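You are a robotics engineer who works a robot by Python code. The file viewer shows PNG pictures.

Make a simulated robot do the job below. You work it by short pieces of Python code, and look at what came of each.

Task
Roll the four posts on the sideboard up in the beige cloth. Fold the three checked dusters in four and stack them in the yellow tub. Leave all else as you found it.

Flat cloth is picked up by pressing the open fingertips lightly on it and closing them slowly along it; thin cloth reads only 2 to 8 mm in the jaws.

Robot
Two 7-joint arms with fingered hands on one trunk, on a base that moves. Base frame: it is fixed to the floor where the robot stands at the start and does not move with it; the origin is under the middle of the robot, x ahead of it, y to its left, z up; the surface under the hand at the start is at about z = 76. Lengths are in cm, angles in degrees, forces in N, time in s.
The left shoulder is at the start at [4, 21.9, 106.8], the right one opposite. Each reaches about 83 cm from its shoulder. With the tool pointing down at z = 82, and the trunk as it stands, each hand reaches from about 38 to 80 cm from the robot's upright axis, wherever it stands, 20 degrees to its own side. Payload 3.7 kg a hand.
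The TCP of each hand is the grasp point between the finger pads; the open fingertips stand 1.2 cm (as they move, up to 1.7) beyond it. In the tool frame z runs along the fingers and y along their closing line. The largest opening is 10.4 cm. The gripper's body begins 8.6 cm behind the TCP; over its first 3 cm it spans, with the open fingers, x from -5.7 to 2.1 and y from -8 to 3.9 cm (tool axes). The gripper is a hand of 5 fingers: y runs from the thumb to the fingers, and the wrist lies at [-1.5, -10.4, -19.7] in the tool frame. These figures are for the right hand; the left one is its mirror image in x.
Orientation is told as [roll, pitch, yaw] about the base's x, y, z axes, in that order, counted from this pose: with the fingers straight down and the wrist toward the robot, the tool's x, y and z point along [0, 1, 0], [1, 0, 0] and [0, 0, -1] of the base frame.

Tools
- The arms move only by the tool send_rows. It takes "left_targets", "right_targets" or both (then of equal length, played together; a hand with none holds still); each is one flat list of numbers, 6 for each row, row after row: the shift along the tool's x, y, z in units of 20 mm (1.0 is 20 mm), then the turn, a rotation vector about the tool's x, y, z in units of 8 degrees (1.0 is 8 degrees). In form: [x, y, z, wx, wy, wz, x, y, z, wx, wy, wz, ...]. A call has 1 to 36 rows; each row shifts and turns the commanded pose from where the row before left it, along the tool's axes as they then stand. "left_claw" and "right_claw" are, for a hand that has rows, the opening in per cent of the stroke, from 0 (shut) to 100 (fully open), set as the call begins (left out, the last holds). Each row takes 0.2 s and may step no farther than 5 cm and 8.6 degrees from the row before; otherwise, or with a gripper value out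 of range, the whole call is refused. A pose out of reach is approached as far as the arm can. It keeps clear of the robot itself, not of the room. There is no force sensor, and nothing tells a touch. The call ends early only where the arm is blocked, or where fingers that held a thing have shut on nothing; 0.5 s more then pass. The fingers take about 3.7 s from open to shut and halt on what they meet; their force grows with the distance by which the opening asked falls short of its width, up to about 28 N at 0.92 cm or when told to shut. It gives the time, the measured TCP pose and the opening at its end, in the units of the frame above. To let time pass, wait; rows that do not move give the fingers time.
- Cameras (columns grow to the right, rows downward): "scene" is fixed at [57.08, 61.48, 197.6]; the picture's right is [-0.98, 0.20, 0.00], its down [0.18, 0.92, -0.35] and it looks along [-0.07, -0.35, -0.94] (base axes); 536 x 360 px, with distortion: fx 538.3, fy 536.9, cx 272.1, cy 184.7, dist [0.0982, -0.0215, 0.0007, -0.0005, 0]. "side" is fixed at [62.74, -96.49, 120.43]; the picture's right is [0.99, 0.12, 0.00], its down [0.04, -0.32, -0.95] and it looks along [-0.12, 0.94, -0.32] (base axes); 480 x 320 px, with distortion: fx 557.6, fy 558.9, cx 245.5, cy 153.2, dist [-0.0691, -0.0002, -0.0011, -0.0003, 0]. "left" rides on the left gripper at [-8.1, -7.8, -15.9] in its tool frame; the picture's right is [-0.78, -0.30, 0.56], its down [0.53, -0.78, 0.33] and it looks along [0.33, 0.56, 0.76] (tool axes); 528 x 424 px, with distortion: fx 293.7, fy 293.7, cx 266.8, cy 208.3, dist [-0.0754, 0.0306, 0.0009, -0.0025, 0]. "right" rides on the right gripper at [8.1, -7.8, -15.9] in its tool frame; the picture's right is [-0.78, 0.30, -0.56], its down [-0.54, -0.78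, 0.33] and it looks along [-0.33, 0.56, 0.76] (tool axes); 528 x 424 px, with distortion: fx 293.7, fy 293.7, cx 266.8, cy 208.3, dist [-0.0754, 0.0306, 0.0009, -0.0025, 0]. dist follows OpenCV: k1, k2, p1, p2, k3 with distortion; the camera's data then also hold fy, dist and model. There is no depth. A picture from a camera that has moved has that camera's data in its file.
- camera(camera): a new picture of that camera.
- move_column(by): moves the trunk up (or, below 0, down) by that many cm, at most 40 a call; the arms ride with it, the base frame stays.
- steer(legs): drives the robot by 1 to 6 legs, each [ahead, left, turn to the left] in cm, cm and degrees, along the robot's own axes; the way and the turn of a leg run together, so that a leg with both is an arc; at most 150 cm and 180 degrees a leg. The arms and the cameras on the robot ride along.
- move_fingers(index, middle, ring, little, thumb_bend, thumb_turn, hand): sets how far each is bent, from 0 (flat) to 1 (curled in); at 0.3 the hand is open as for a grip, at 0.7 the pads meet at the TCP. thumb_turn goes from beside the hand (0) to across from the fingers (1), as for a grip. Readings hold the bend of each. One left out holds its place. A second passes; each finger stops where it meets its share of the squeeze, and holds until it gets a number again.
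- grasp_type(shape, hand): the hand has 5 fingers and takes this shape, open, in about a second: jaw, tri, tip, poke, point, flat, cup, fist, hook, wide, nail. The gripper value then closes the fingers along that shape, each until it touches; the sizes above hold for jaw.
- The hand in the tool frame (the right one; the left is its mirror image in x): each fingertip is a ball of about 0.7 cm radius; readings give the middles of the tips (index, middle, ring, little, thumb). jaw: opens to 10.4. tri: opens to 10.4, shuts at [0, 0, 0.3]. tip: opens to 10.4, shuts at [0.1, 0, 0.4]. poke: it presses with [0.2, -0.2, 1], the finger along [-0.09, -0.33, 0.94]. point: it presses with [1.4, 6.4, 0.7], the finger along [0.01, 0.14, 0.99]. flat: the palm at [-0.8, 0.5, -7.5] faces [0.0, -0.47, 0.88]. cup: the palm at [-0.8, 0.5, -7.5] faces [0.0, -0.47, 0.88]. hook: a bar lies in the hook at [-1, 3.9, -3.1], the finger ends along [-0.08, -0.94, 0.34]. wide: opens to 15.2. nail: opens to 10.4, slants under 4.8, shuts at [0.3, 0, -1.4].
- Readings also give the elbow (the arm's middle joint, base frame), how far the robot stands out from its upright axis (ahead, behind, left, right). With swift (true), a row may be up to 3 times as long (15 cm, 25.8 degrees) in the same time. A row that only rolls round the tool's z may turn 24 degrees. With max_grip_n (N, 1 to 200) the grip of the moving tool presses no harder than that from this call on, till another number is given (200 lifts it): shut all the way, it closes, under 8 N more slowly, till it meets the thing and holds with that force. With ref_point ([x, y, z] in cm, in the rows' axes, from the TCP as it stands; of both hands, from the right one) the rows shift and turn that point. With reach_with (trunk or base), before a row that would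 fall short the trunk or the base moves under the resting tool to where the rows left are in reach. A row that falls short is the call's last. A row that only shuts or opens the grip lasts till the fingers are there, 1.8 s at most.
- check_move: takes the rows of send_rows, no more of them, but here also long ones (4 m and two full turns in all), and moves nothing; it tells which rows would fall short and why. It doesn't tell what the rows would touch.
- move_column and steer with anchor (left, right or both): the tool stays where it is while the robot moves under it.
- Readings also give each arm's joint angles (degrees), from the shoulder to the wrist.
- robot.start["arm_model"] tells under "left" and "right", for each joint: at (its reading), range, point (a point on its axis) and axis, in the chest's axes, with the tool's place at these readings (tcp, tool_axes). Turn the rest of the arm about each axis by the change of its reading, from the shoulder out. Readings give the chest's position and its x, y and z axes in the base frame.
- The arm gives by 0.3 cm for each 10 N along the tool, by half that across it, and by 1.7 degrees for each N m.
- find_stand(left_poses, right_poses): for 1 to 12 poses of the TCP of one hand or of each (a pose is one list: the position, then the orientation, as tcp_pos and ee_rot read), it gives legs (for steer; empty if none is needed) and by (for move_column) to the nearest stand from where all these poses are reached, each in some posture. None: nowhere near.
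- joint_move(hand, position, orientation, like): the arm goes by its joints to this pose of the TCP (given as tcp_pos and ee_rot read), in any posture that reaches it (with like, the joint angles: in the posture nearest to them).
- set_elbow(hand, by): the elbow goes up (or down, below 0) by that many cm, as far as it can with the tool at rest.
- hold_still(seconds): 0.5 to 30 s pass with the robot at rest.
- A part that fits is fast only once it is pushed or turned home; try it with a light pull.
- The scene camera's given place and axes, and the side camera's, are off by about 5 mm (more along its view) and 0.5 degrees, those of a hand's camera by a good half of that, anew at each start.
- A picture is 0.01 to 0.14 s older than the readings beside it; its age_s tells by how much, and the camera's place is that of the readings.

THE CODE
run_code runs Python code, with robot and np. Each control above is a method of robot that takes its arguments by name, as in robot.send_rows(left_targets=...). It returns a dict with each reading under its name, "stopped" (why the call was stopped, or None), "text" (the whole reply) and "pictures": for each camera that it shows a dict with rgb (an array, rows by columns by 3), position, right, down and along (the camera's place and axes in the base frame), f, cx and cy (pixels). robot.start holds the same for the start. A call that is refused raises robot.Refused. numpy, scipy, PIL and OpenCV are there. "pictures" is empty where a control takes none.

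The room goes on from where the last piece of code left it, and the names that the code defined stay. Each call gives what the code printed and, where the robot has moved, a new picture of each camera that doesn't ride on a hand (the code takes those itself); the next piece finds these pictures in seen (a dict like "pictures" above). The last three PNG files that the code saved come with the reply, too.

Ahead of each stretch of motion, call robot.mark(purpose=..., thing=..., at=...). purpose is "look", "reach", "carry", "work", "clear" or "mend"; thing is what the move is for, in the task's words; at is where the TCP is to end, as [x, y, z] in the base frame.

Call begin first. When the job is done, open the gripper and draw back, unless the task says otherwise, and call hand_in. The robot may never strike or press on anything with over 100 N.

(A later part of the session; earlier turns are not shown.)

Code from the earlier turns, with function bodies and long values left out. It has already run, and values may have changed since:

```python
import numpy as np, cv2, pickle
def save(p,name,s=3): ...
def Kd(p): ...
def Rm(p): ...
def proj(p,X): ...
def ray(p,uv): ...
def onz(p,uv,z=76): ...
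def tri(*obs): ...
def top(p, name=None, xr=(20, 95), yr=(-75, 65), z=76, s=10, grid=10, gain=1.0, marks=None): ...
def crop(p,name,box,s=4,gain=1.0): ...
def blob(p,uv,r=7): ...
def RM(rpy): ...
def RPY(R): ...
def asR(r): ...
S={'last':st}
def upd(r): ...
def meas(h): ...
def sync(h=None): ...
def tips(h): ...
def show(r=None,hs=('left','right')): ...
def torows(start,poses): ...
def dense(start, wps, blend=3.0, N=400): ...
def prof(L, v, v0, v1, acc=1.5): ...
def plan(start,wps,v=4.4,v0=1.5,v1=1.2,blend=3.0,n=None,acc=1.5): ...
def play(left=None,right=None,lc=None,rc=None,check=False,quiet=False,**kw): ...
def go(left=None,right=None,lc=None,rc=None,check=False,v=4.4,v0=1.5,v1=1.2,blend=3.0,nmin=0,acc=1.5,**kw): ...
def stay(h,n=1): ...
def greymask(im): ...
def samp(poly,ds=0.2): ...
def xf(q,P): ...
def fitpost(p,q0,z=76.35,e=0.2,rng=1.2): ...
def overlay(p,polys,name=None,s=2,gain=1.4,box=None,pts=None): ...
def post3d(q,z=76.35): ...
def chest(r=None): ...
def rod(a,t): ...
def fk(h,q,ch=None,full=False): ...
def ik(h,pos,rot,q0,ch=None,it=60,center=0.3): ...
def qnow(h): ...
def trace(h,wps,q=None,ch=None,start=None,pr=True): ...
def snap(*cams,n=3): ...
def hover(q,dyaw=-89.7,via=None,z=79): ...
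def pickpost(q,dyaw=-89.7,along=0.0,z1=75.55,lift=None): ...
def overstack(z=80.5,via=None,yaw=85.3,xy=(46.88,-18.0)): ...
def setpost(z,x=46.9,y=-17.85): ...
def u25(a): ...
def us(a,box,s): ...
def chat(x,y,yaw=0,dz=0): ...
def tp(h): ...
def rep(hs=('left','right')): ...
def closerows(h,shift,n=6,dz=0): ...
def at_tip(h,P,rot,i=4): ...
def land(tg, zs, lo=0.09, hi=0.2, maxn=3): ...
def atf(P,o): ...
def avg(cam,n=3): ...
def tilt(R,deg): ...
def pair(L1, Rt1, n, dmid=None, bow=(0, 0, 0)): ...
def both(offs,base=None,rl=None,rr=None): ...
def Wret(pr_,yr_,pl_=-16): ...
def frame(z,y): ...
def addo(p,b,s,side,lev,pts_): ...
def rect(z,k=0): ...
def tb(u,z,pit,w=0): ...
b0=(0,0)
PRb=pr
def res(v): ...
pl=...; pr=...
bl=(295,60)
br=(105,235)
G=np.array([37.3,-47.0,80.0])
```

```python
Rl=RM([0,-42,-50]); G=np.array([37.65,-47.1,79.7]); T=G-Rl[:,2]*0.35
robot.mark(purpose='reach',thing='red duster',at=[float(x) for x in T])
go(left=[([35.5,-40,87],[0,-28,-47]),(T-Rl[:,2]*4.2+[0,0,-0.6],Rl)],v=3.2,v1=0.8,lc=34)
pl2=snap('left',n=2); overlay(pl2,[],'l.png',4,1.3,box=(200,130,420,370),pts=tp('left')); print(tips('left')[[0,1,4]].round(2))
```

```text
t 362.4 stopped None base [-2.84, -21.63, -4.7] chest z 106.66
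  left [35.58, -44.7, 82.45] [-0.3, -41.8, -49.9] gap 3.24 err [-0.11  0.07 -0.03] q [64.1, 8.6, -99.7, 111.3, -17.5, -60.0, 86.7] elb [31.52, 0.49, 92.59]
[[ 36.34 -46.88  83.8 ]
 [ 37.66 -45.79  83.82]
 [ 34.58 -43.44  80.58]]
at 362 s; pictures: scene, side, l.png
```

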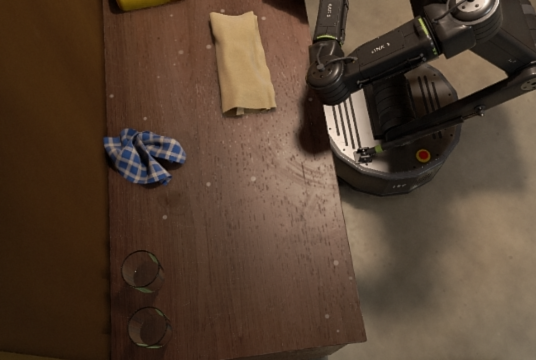

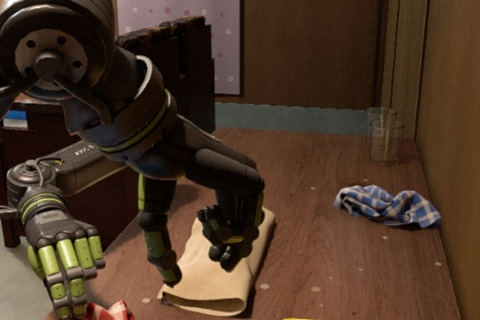

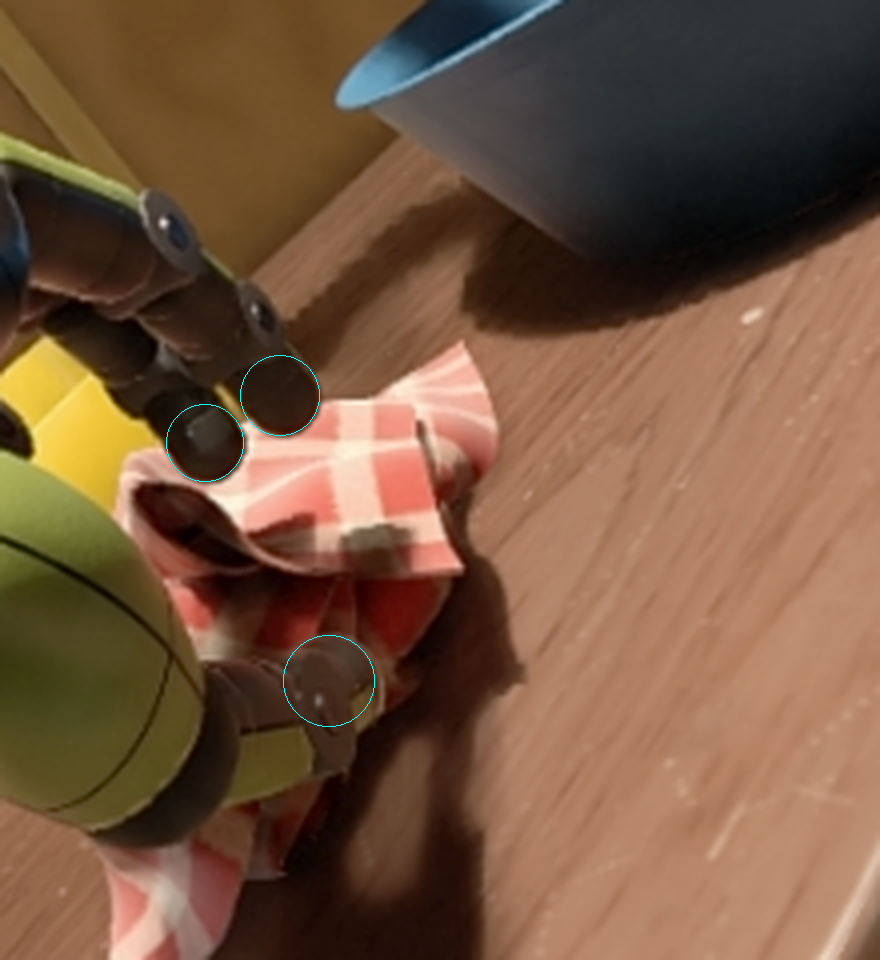

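```python
b2=(200,130)
for n,a,b in [('tip',(714,583),(464,572)),('11',(578,545),(365,545)),('12',(488,412),(352,448)),('eRS1',(652,515),(440,525)),('eRO1',(635,603),(368,576)),('Q',(310,60),(462,342))]:
    print(n,tri((pl,us(a,bl,6)),(pl2,us(b,b2,4))))
```

```text
tip (array([ 35.52, -47.04,  79.24]), [0.07, 0.07])
11 (array([ 37.46, -46.9 ,  80.17]), [0.0, 0.0])
12 (array([ 39.31, -48.91,  80.89]), [0.14, 0.14])
eRS1 (array([ 36.68, -47.94,  79.57]), [0.07, 0.07])
eRO1 (array([ 36.25, -45.94,  80.32]), [0.0, 0.0])
Q (array([ 47.97, -59.73,  76.96]), [0.01, 0.01])
at 362 s; pictures: none, as the robot has not moved
```

```python
T=T+[0,0,0.25]
go(left=[(T-Rl[:,2]*1.6+[0,0,-0.5],Rl),(T,Rl)],v=1.5,v0=0.8,v1=0.4,blend=1)
play(left=stay('left',8),lc=0,max_grip_n=9); rep(['left'])
pl2=snap('left',n=1); overlay(pl2,[],'l.png',4,1.3,box=(200,130,420,370),pts=tp('left'))
```

```text
t 363.4 stopped None base [-2.84, -21.63, -4.7] chest z 106.73
  left [37.49, -46.92, 80.18] [0.2, -42.0, -50.2] gap 3.24 err [-0.01  0.   -0.03] q [62.8, 5.3, -100.5, 102.4, -20.3, -55.2, 89.4] elb [31.09, -1.31, 91.91]
t 366.8 stopped None base [-2.84, -21.63, -4.7] chest z 106.73
  left [37.5, -46.89, 80.21] [0.2, -42.0, -50.1] gap 0.0 err [ 0.    0.03 -0.  ] q [62.8, 5.3, -100.5, 102.4, -20.2, -55.2, 89.4] elb [31.09, -1.31, 91.91]
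    left tips [[-0.85, 0.16, 0.42], [0.93, 0.4, 0.36], [0.37, -0.85, 0.38]] world z [80.   80.21 79.36]
at 367 s; pictures: scene, side, l.png
```

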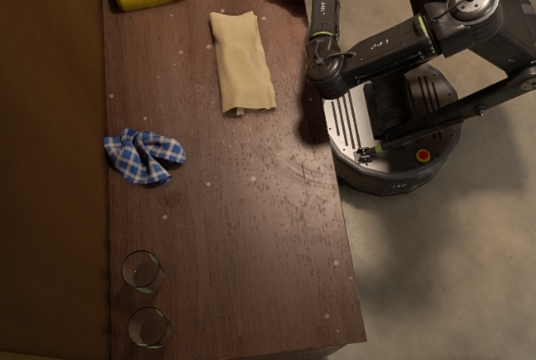

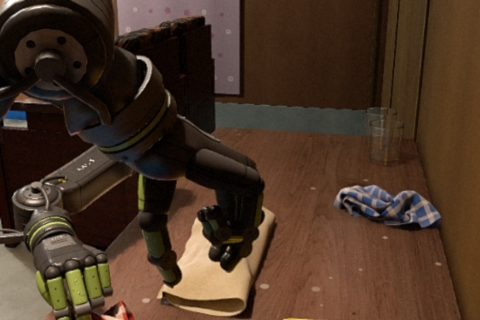

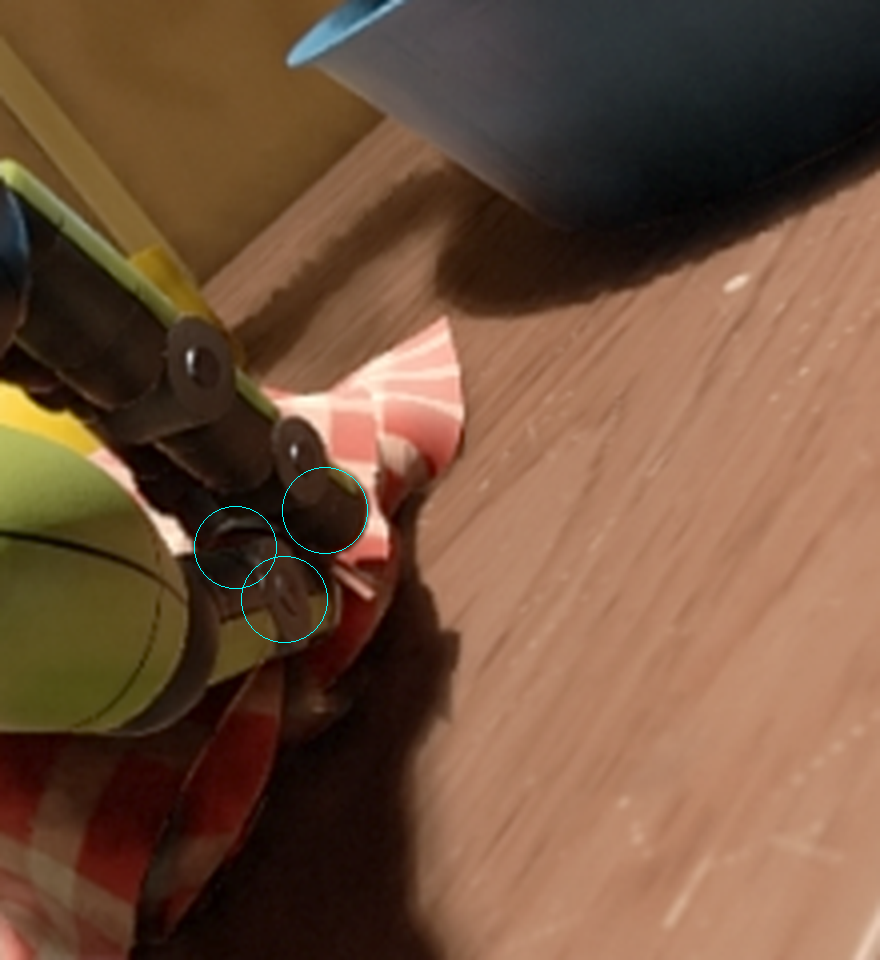

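```python
robot.mark(purpose='work',thing='red duster',at=[41,-41,101])
W=[([37.5,-45.5,86],[-5,-34,-47]),([41,-41,101],[-25,-8,-35])]
trace('left',W); c=go(left=W,check=True)
if 'every row' in c['text']:
    go(left=W,v=2.8,v0=0.7,v1=1.2,acc=0.6); rep(['left'])
    pl,pr,pd=snap('left','right','side',n=1); overlay(pl,[],'l.png',2,1.4,pts=tp('left')); overlay(pr,[],'r.png',2,1.4,pts=tp('right')); crop(pd,'s.png',(30,120,280,320),4,1.4)
```

```text
left [ 37.5 -45.5  86. ] [ -5. -34. -47.] q [ 61.   7. -84. 110.   3. -59.  68.] err 0.0 elb [31. -0. 92.] wr [ 26. -29.  96.]
left [ 41 -41 101] [-25.  -8. -35.] q [ 90.  12. -72.  99.  67. -64.  65.] err 0.0 elb [ 35.   2. 107.] wr [ 36. -26. 117.]
every row is in reach
left fingertips at the last pose, as now bent (base frame): [[40.5, -41.9, 101.0], [41.7, -40.8, 100.3], [42.9, -36.2, 105.8], [43.6, -35.1, 105.8], [40.3, -40.4, 100.4]]
t 369.7 stopped None base [-2.84, -21.63, -4.7] chest z 106.73
  left [40.96, -40.97, 101.02] [-24.7, -7.9, -35.0] gap 0.0 err [-0.04  0.03  0.02] q [95.5, 13.5, -77.6, 99.0, 70.1, -59.4, 68.0] elb [34.49, 3.0, 110.2]
    left tips [[-0.85, 0.16, 0.42], [0.93, 0.4, 0.36], [0.36, -0.84, 0.37]] world z [101.02 100.37 100.42]
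at 370 s; pictures: scene, side, l.png, r.png, s.png
```

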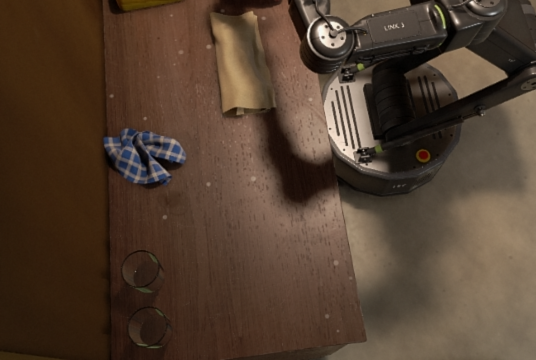

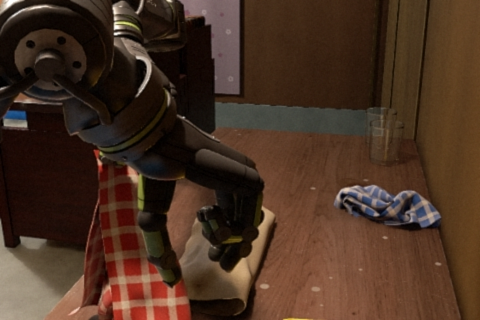

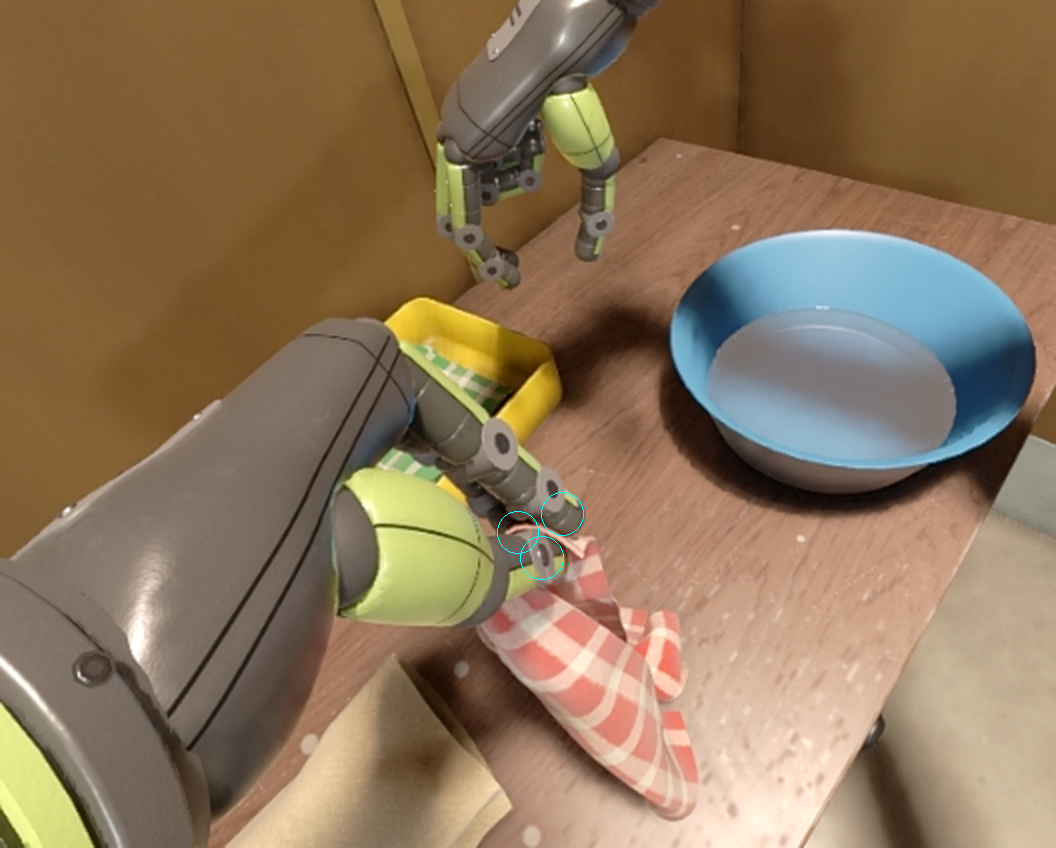

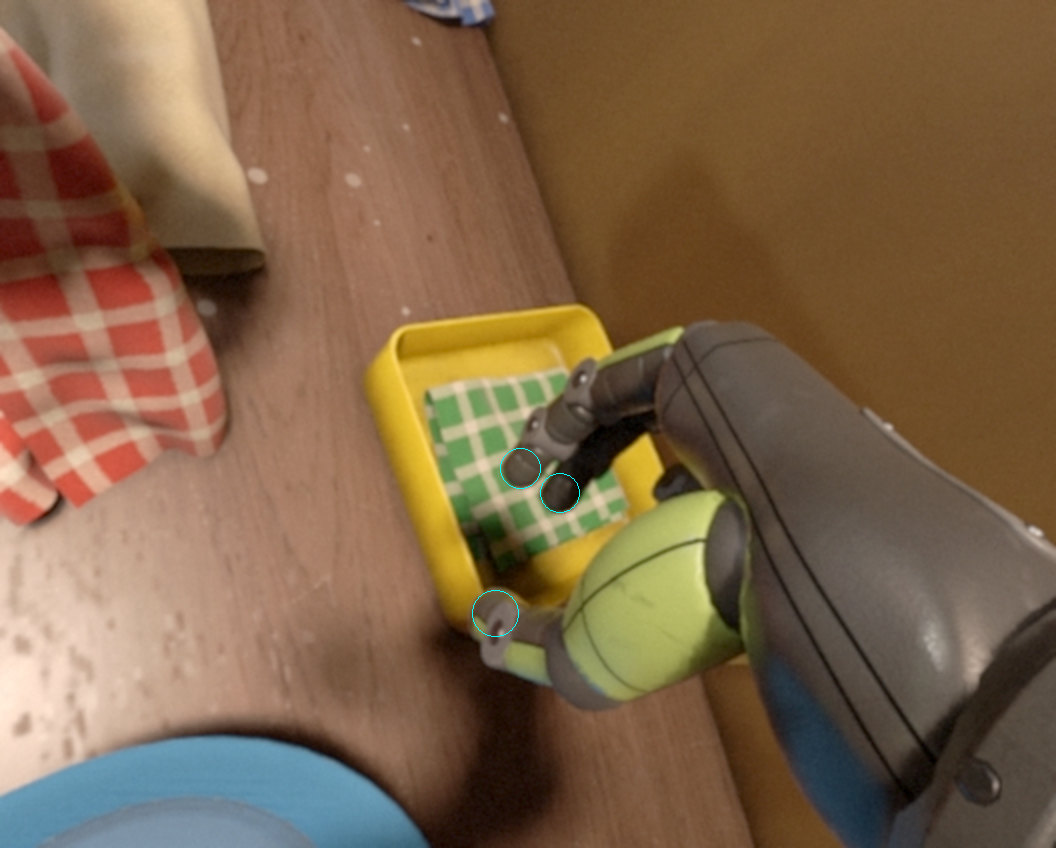

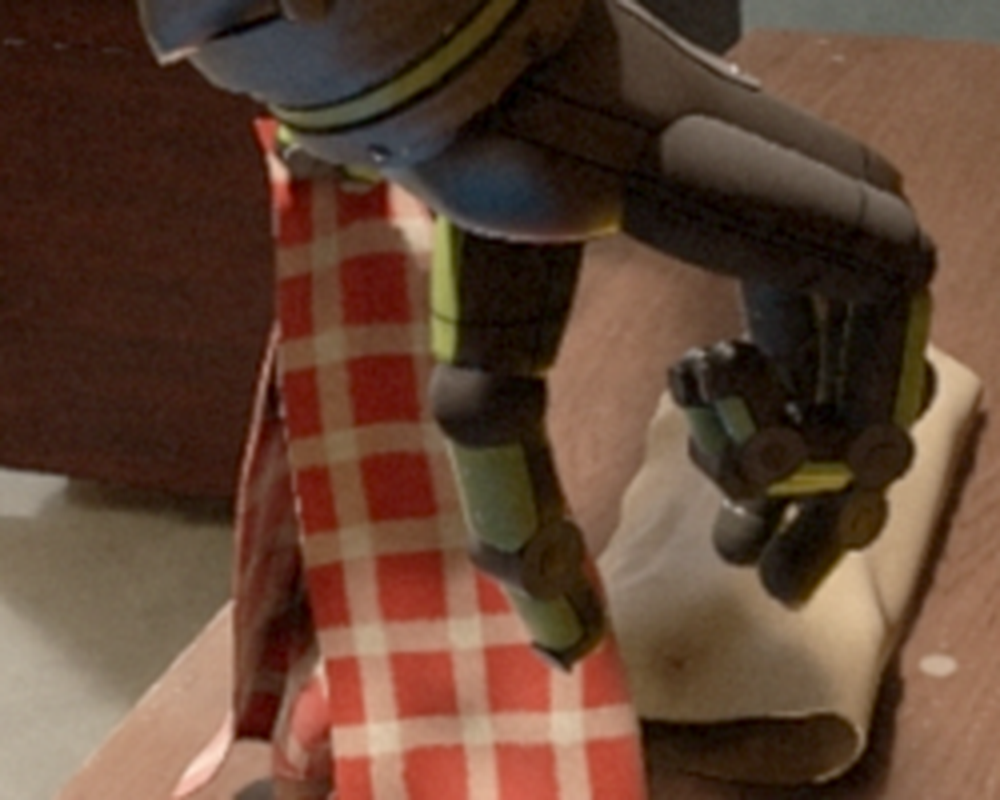

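```python
robot.mark(purpose='carry',thing='red duster',at=[49,25,118.5])
W=dict(left=[([42,-39,116],[-25,-5,-15]),([46,-13,119],[-25,0,42])],right=[([50,-52,99],[20,0,28]),([45,-38,98],[58,0,0])])
trace('left',W['left']); trace('right',W['right']); c=go(**W,check=True)
if 'every row' in c['text']:
    go(**W,v=3.6,v0=1.0,v1=0.8,acc=0.6,blend=4,rc=28)
    r=upd(robot.steer(legs=[[0,38,0]])); sync(); show()
    upd(robot.hold_still(seconds=0.6))
    pl,pr,pd,ps=snap('left','right','side','scene',n=1); overlay(pl,[],'l.png',2,1.3,pts=tp('left')); overlay(pr,[],'r.png',2,1.3,pts=tp('right')); crop(pd,'s.png',(120,0,360,220),4,1.3); rep()
```

```text
left [ 42 -39 116] [-25.  -5. -15.] q [118.  10. -76.  86.  83. -75.  81.] err 0.0 elb [ 31.   1. 122.] wr [ 33. -27. 132.]
left [ 46 -13 119] [-25.   0.  42.] q [139.  33. -95.  98.  90. -98. 115.] err 0.0 elb [ 23.  14. 128.] wr [ 32. -13. 136.]
right [ 50 -52  99] [20.  0. 28.] q [ 84.  53. -60.  77. 103. -79.  -2.] err 0.0 elb [ 18. -70. 106.] wr [ 45. -64. 117.]
right [ 45 -38  98] [58.  0.  0.] q [ 58.  62. -49. 114.  91. -42.  58.] err 0.0 elb [ 12. -72.  99.] wr [ 35. -56. 107.]
every row is in reach
left fingertips at the last pose, as now bent (base frame): [[46.6, -13.6, 119.0], [45.8, -12.2, 118.3], [42.2, -9.5, 123.9], [41.3, -8.6, 123.9], [45.3, -13.4, 118.5]]
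right fingertips at the last pose, as now bent (base frame): [[47.4, -37.1, 98.6], [47.3, -38.1, 97.0], [44.3, -43.9, 98.8], [44.2, -45.1, 98.2], [42.5, -37.7, 97.9]]
t 375.5 stopped None base [-2.84, -21.63, -4.7] chest z 106.67
  left [45.92, -13.0, 118.93] [-24.9, -0.2, 42.1] gap 0.0 err [-0.08 -0.   -0.07] q [134.0, 32.7, -88.5, 98.5, 86.7, -103.0, 115.6] elb [24.1, 13.79, 126.1]
  right [44.95, -37.96, 98.07] [57.8, 0.1, 0.2] gap 2.88 err [-0.05  0.04  0.07] q [63.8, 64.3, -56.4, 113.9, 94.4, -39.1, 57.7] elb [11.6, -72.61, 101.0]
t 378.5 stopped None base [0.46, 16.73, -4.5] chest z 106.67
  left [48.89, 25.43, 118.98] [-25.0, 0.1, 42.2] gap 0.0 err [0. 0. 0.] q [134.0, 32.8, -88.4, 98.3, 86.8, -103.0, 115.5] elb [27.12, 52.09, 126.1]
  right [47.98, 0.43, 98.03] [58.1, 0.1, 0.3] gap 2.88 err [0. 0. 0.] q [63.6, 64.3, -56.4, 113.8, 94.5, -38.8, 57.5] elb [14.61, -34.39, 100.9]
    left tips [[-0.85, 0.16, 0.42], [0.93, 0.4, 0.36], [0.22, -0.74, 0.43]] world z [118.96 118.26 118.5 ]
    right tips [[0.9, 2.19, 0.46], [-0.89, 2.23, 0.22], [-0.04, -2.33, 0.33]] world z [98.55 97.15 97.83]
at 380 s; pictures: scene, side, l.png, r.png, s.png
```

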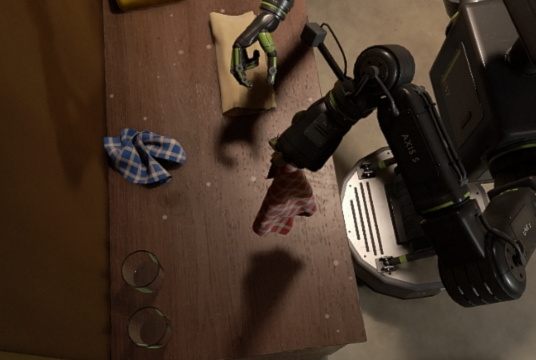

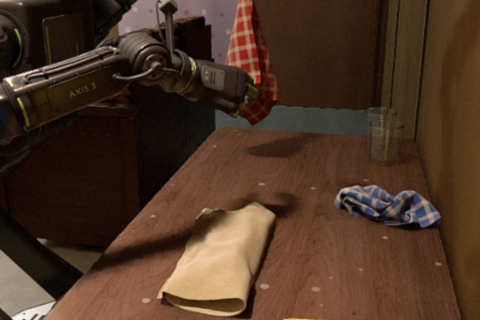

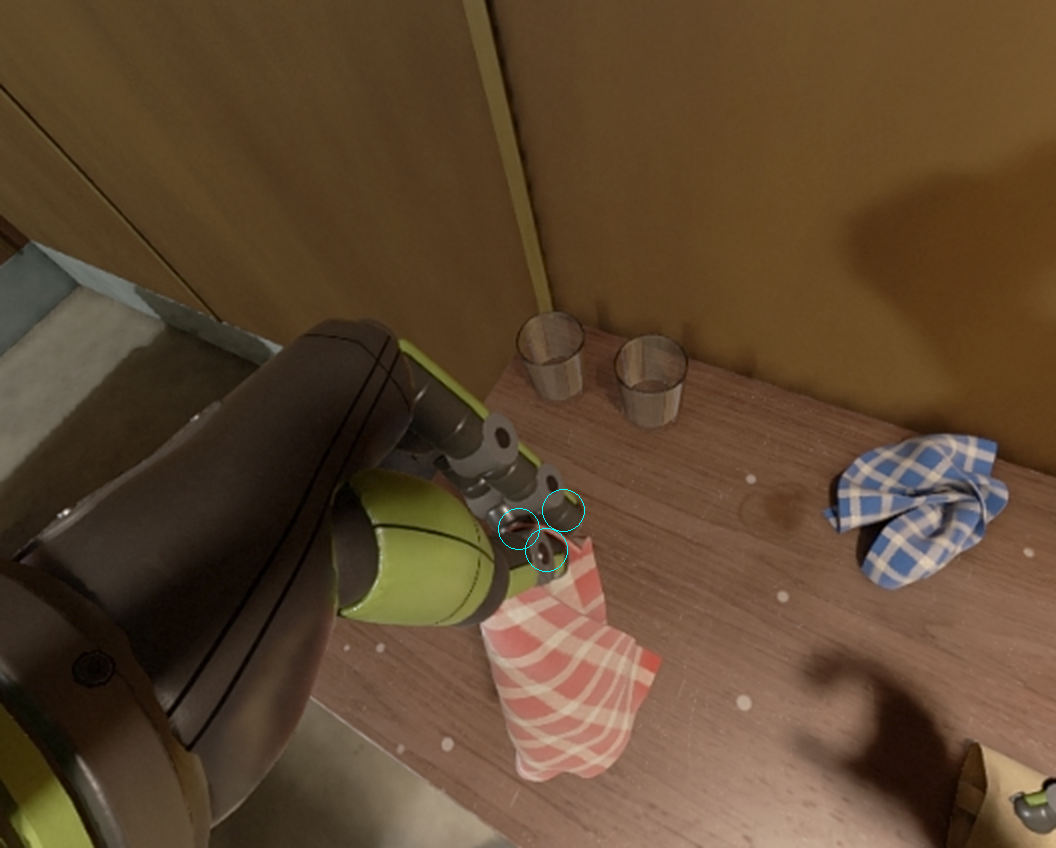

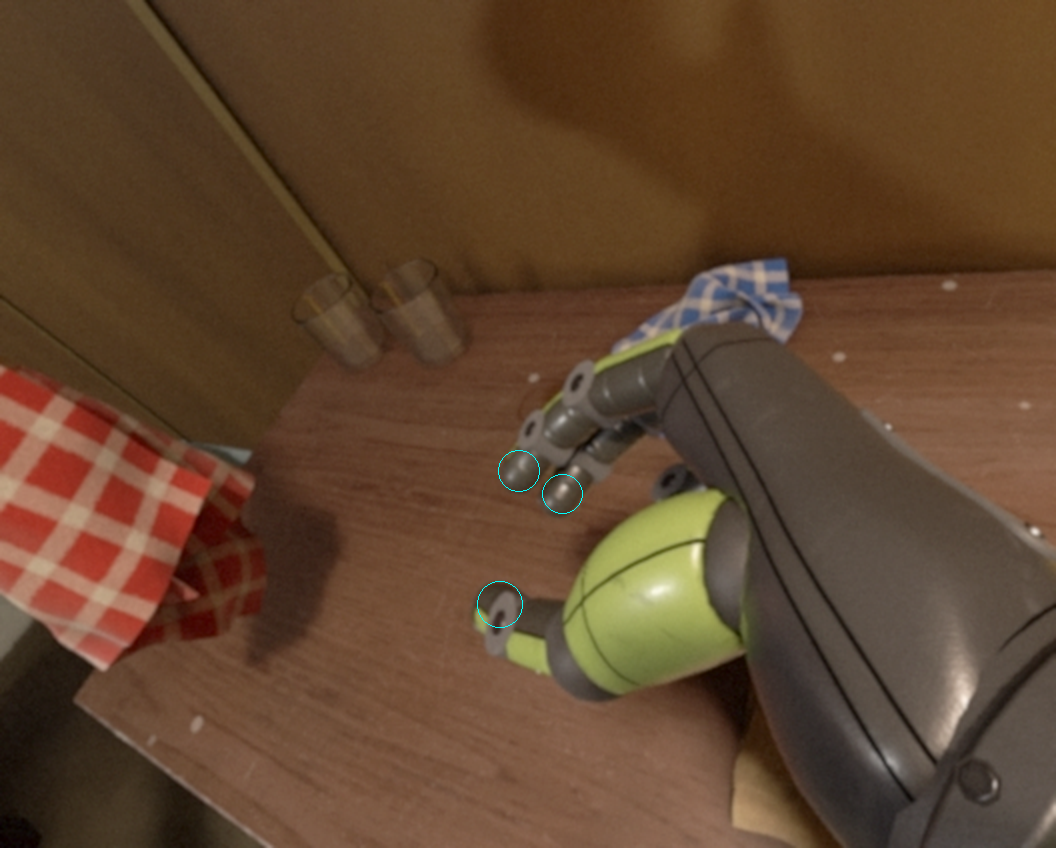

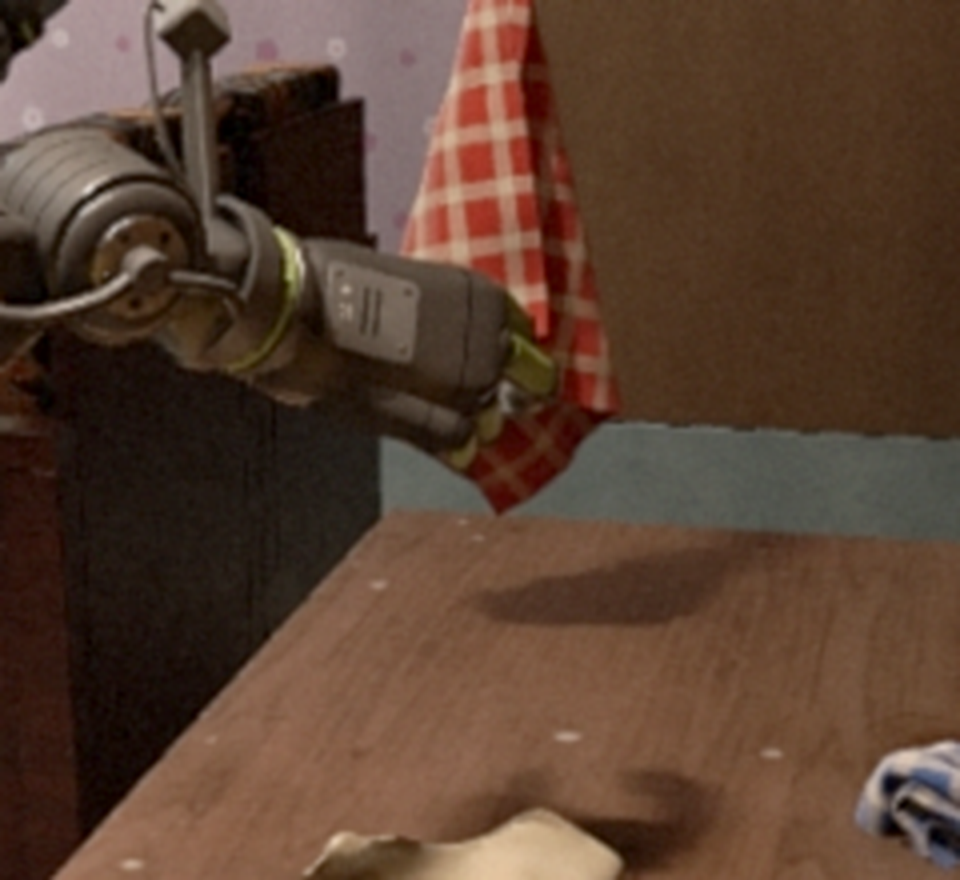

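```python
import inspect
pl=robot.camera(camera='left')['pictures']['left']
pr=robot.camera(camera='right')['pictures']['right']
pd=robot.camera(camera='side')['pictures']['side']
ps=robot.camera(camera='scene')['pictures']['scene']
from PIL import Image
Image.fromarray(pl['rgb']).resize((1056,848),Image.LANCZOS).save('l.png')
Image.fromarray(pr['rgb']).resize((1056,848),Image.LANCZOS).save('r.png')
Image.fromarray(pd['rgb'][0:200,160:360]).resize((1000,1000),Image.LANCZOS).save('d.png')
```

```text
at 384 s; pictures: l.png, r.png, d.png
```

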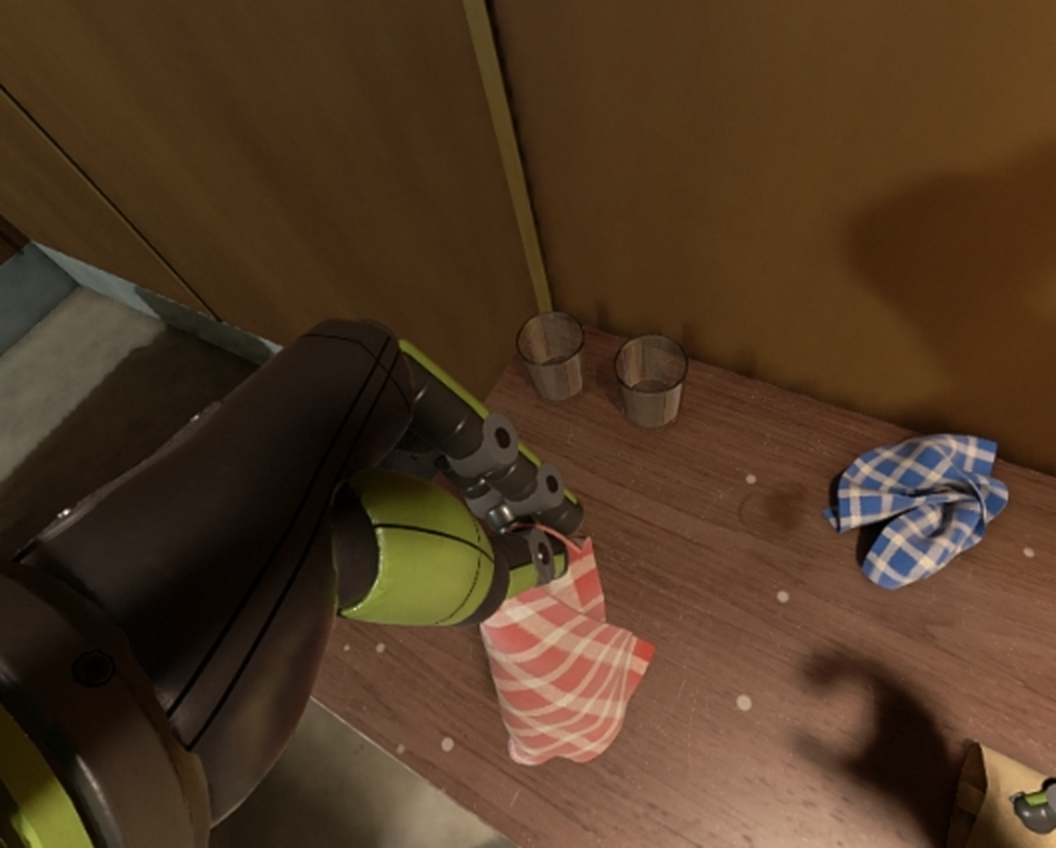

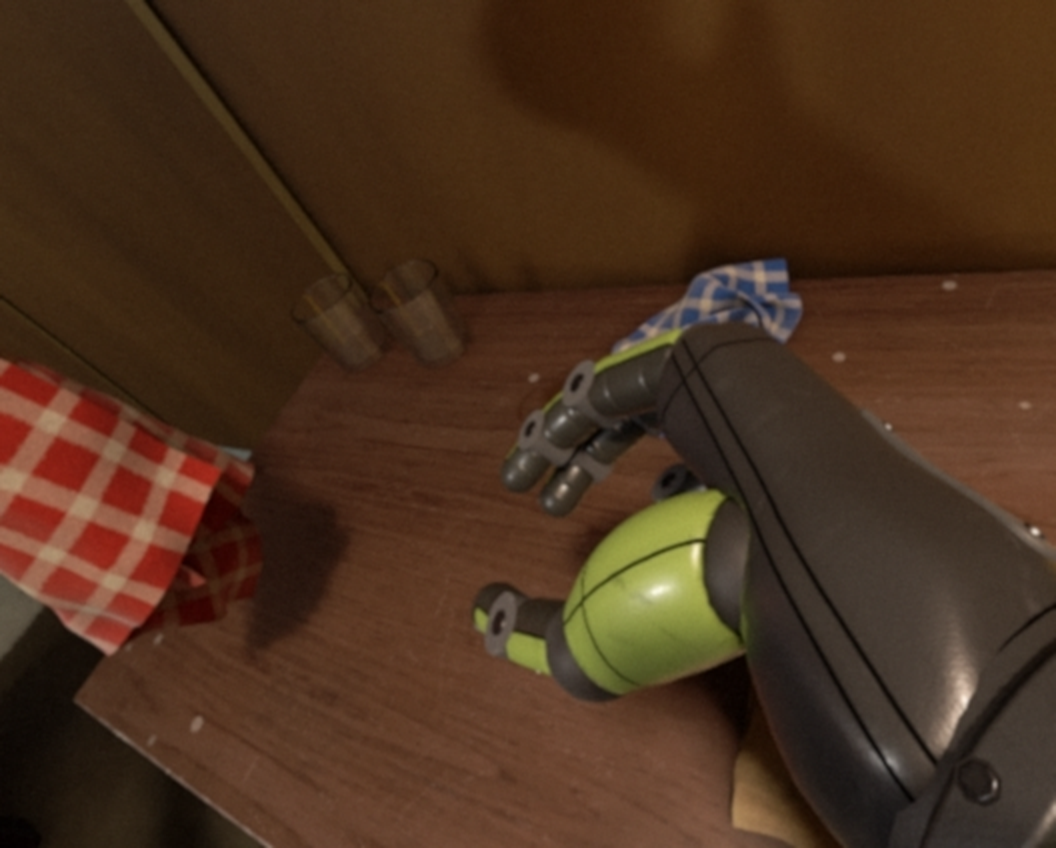

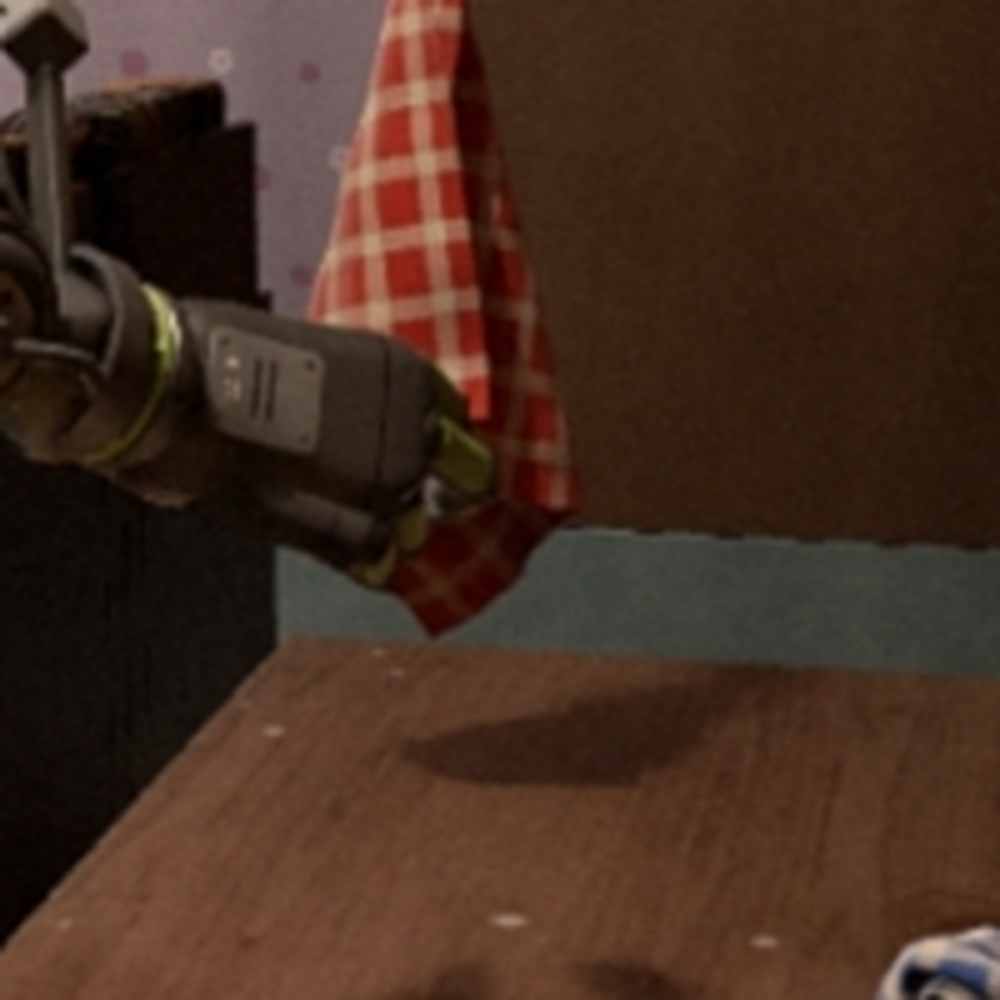

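```python
pl,pr,pd,ps=snap('left','right','side','scene',n=4)
crop(pl,'l.png',(220,230,350,400),s=7,gain=1.1)
crop(pr,'r.png',(0,160,160,350),s=6,gain=1.5)
print(proj(ps,[48.9,25.4,119]),proj(ps,[48.9,25.4,90]))
crop(ps,'s.png',(200,120,400,300),s=5,gain=1.3)
```

```text
[277.84142107 142.98202835] [276.47183595 201.46712064]
at 385 s; pictures: l.png, r.png, s.png
```

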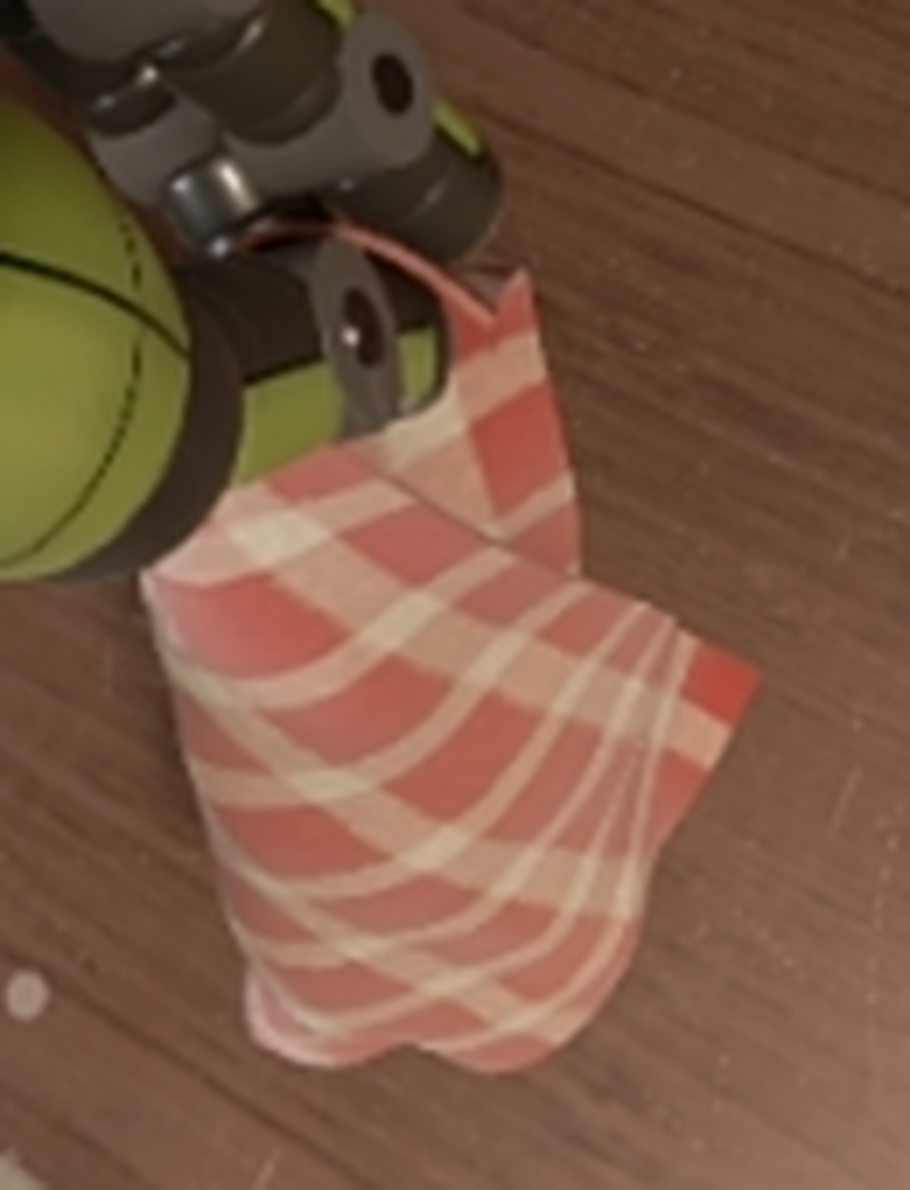

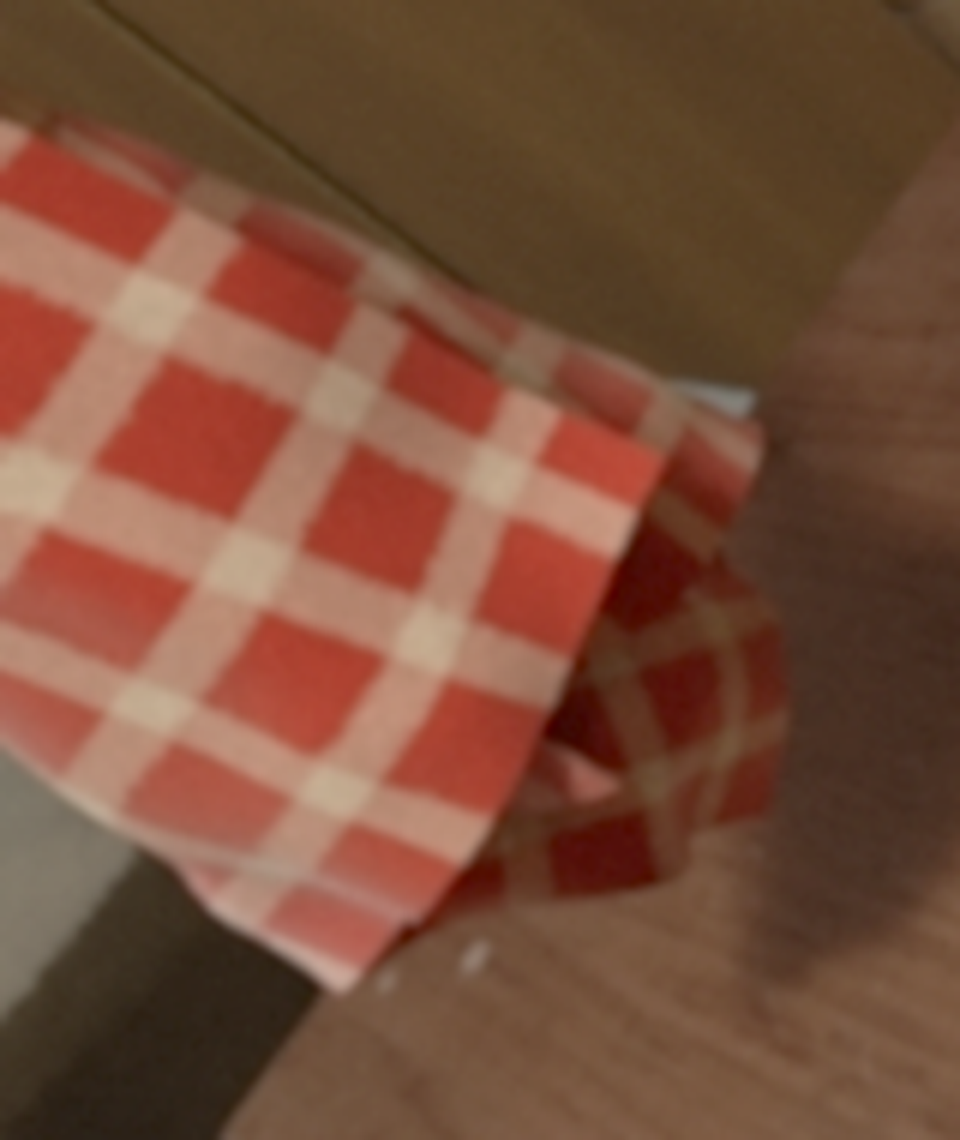

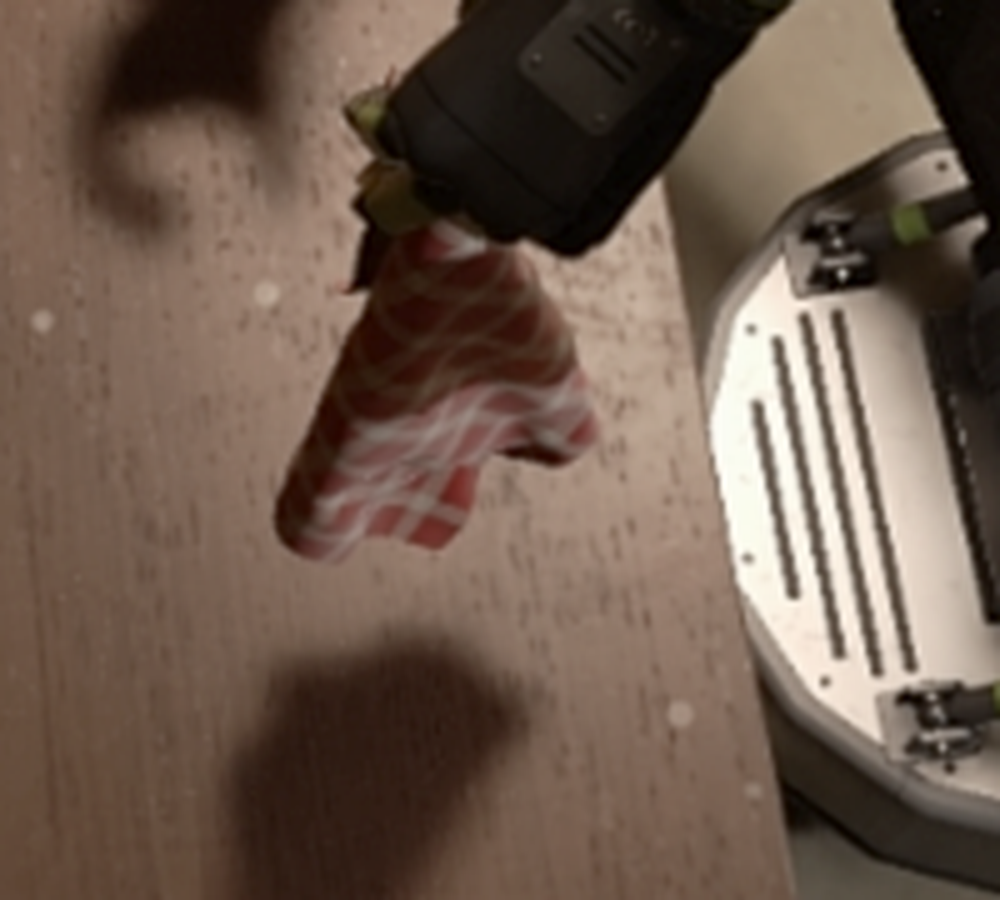

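```python
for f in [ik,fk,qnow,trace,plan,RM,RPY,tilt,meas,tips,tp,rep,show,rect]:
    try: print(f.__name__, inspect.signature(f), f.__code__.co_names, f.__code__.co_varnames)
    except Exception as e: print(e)
print(qnow('left'),qnow('right'))
for h in ['left','right']:
    print([j['range'] for j in robot.start['arm_model'][h]['joints']] if 'joints' in robot.start['arm_model'][h] else robot.start['arm_model'][h])
uvr=us((668,455),(0,160,160,350),6); uvl=us((762,675),(220,230,350,400),7); uvd=us((490,418),(160,0,360,200),5)
print(uvr,uvl,uvd)
print(tri((pr,uvr),(pd,uvd)));print(tri((pl,uvl),(pd,uvd)));print(tri((pl,uvl),(pr,uvr)))
print(S['last'].keys())
```

```text
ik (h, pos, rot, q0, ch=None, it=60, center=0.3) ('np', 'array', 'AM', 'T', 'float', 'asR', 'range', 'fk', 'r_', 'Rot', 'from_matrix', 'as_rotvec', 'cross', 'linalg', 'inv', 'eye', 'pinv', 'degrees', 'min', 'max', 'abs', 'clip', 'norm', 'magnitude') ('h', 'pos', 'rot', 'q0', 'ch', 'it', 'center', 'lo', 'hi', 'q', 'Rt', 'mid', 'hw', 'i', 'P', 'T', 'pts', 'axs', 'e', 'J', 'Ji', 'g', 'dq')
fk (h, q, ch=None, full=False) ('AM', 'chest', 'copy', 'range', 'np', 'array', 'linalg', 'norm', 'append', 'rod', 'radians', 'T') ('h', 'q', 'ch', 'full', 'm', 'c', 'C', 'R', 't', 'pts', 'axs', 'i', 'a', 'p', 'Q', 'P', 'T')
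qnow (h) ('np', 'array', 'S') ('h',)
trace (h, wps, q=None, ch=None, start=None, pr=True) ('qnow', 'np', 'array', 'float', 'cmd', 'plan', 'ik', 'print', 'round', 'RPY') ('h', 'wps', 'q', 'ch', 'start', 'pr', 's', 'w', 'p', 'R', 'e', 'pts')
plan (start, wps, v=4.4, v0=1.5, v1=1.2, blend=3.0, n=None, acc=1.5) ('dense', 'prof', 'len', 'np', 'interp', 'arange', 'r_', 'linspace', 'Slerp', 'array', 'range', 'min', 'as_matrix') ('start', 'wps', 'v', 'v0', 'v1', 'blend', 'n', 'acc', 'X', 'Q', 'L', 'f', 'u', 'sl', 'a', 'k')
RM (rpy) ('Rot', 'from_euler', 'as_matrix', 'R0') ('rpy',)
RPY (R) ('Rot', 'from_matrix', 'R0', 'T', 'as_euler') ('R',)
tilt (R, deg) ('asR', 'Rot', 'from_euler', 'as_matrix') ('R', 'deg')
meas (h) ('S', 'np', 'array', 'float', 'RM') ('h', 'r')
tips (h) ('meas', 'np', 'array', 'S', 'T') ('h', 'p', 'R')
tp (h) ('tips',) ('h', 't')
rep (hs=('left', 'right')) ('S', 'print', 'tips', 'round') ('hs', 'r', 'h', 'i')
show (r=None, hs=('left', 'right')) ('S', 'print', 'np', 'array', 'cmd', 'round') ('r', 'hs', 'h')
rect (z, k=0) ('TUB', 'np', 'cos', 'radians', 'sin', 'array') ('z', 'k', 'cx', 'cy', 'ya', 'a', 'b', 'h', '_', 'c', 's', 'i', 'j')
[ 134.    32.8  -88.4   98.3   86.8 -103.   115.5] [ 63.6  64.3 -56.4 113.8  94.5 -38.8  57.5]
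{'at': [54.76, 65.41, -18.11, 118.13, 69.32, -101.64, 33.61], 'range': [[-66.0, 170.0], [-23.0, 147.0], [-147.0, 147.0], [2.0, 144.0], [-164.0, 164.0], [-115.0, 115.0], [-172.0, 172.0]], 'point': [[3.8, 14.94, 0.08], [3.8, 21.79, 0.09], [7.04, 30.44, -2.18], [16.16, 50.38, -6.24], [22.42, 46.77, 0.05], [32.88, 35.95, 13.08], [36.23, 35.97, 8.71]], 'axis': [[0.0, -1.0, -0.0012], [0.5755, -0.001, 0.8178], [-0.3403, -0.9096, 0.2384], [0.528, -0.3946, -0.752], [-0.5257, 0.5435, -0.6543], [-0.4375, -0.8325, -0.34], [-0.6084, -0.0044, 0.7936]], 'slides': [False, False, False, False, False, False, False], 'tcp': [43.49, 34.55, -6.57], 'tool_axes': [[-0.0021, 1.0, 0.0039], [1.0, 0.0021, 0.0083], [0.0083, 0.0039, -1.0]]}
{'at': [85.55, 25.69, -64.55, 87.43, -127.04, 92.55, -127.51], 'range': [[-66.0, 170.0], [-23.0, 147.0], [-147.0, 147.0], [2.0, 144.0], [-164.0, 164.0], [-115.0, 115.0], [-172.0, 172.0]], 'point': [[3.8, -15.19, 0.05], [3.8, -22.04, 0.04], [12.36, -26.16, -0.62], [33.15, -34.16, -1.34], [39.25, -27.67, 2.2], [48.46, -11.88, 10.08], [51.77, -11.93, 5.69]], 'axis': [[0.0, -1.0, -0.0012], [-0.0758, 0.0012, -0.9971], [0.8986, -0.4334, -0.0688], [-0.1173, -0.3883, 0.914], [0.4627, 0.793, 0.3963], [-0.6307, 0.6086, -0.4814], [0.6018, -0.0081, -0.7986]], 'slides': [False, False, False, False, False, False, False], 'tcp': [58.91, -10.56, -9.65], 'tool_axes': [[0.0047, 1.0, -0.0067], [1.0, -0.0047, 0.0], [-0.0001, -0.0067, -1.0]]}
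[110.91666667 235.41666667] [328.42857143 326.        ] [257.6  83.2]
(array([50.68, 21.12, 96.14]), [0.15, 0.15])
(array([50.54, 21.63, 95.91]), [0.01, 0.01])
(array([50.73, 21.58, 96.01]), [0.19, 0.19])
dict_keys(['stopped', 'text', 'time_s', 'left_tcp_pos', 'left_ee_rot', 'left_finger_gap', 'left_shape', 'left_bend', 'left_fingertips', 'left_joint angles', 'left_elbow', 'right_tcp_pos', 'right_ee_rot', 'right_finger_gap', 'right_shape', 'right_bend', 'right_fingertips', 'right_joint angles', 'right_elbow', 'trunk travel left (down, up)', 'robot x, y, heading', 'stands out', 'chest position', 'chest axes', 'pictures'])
at 385 s; pictures: none, as the robot has not moved
```

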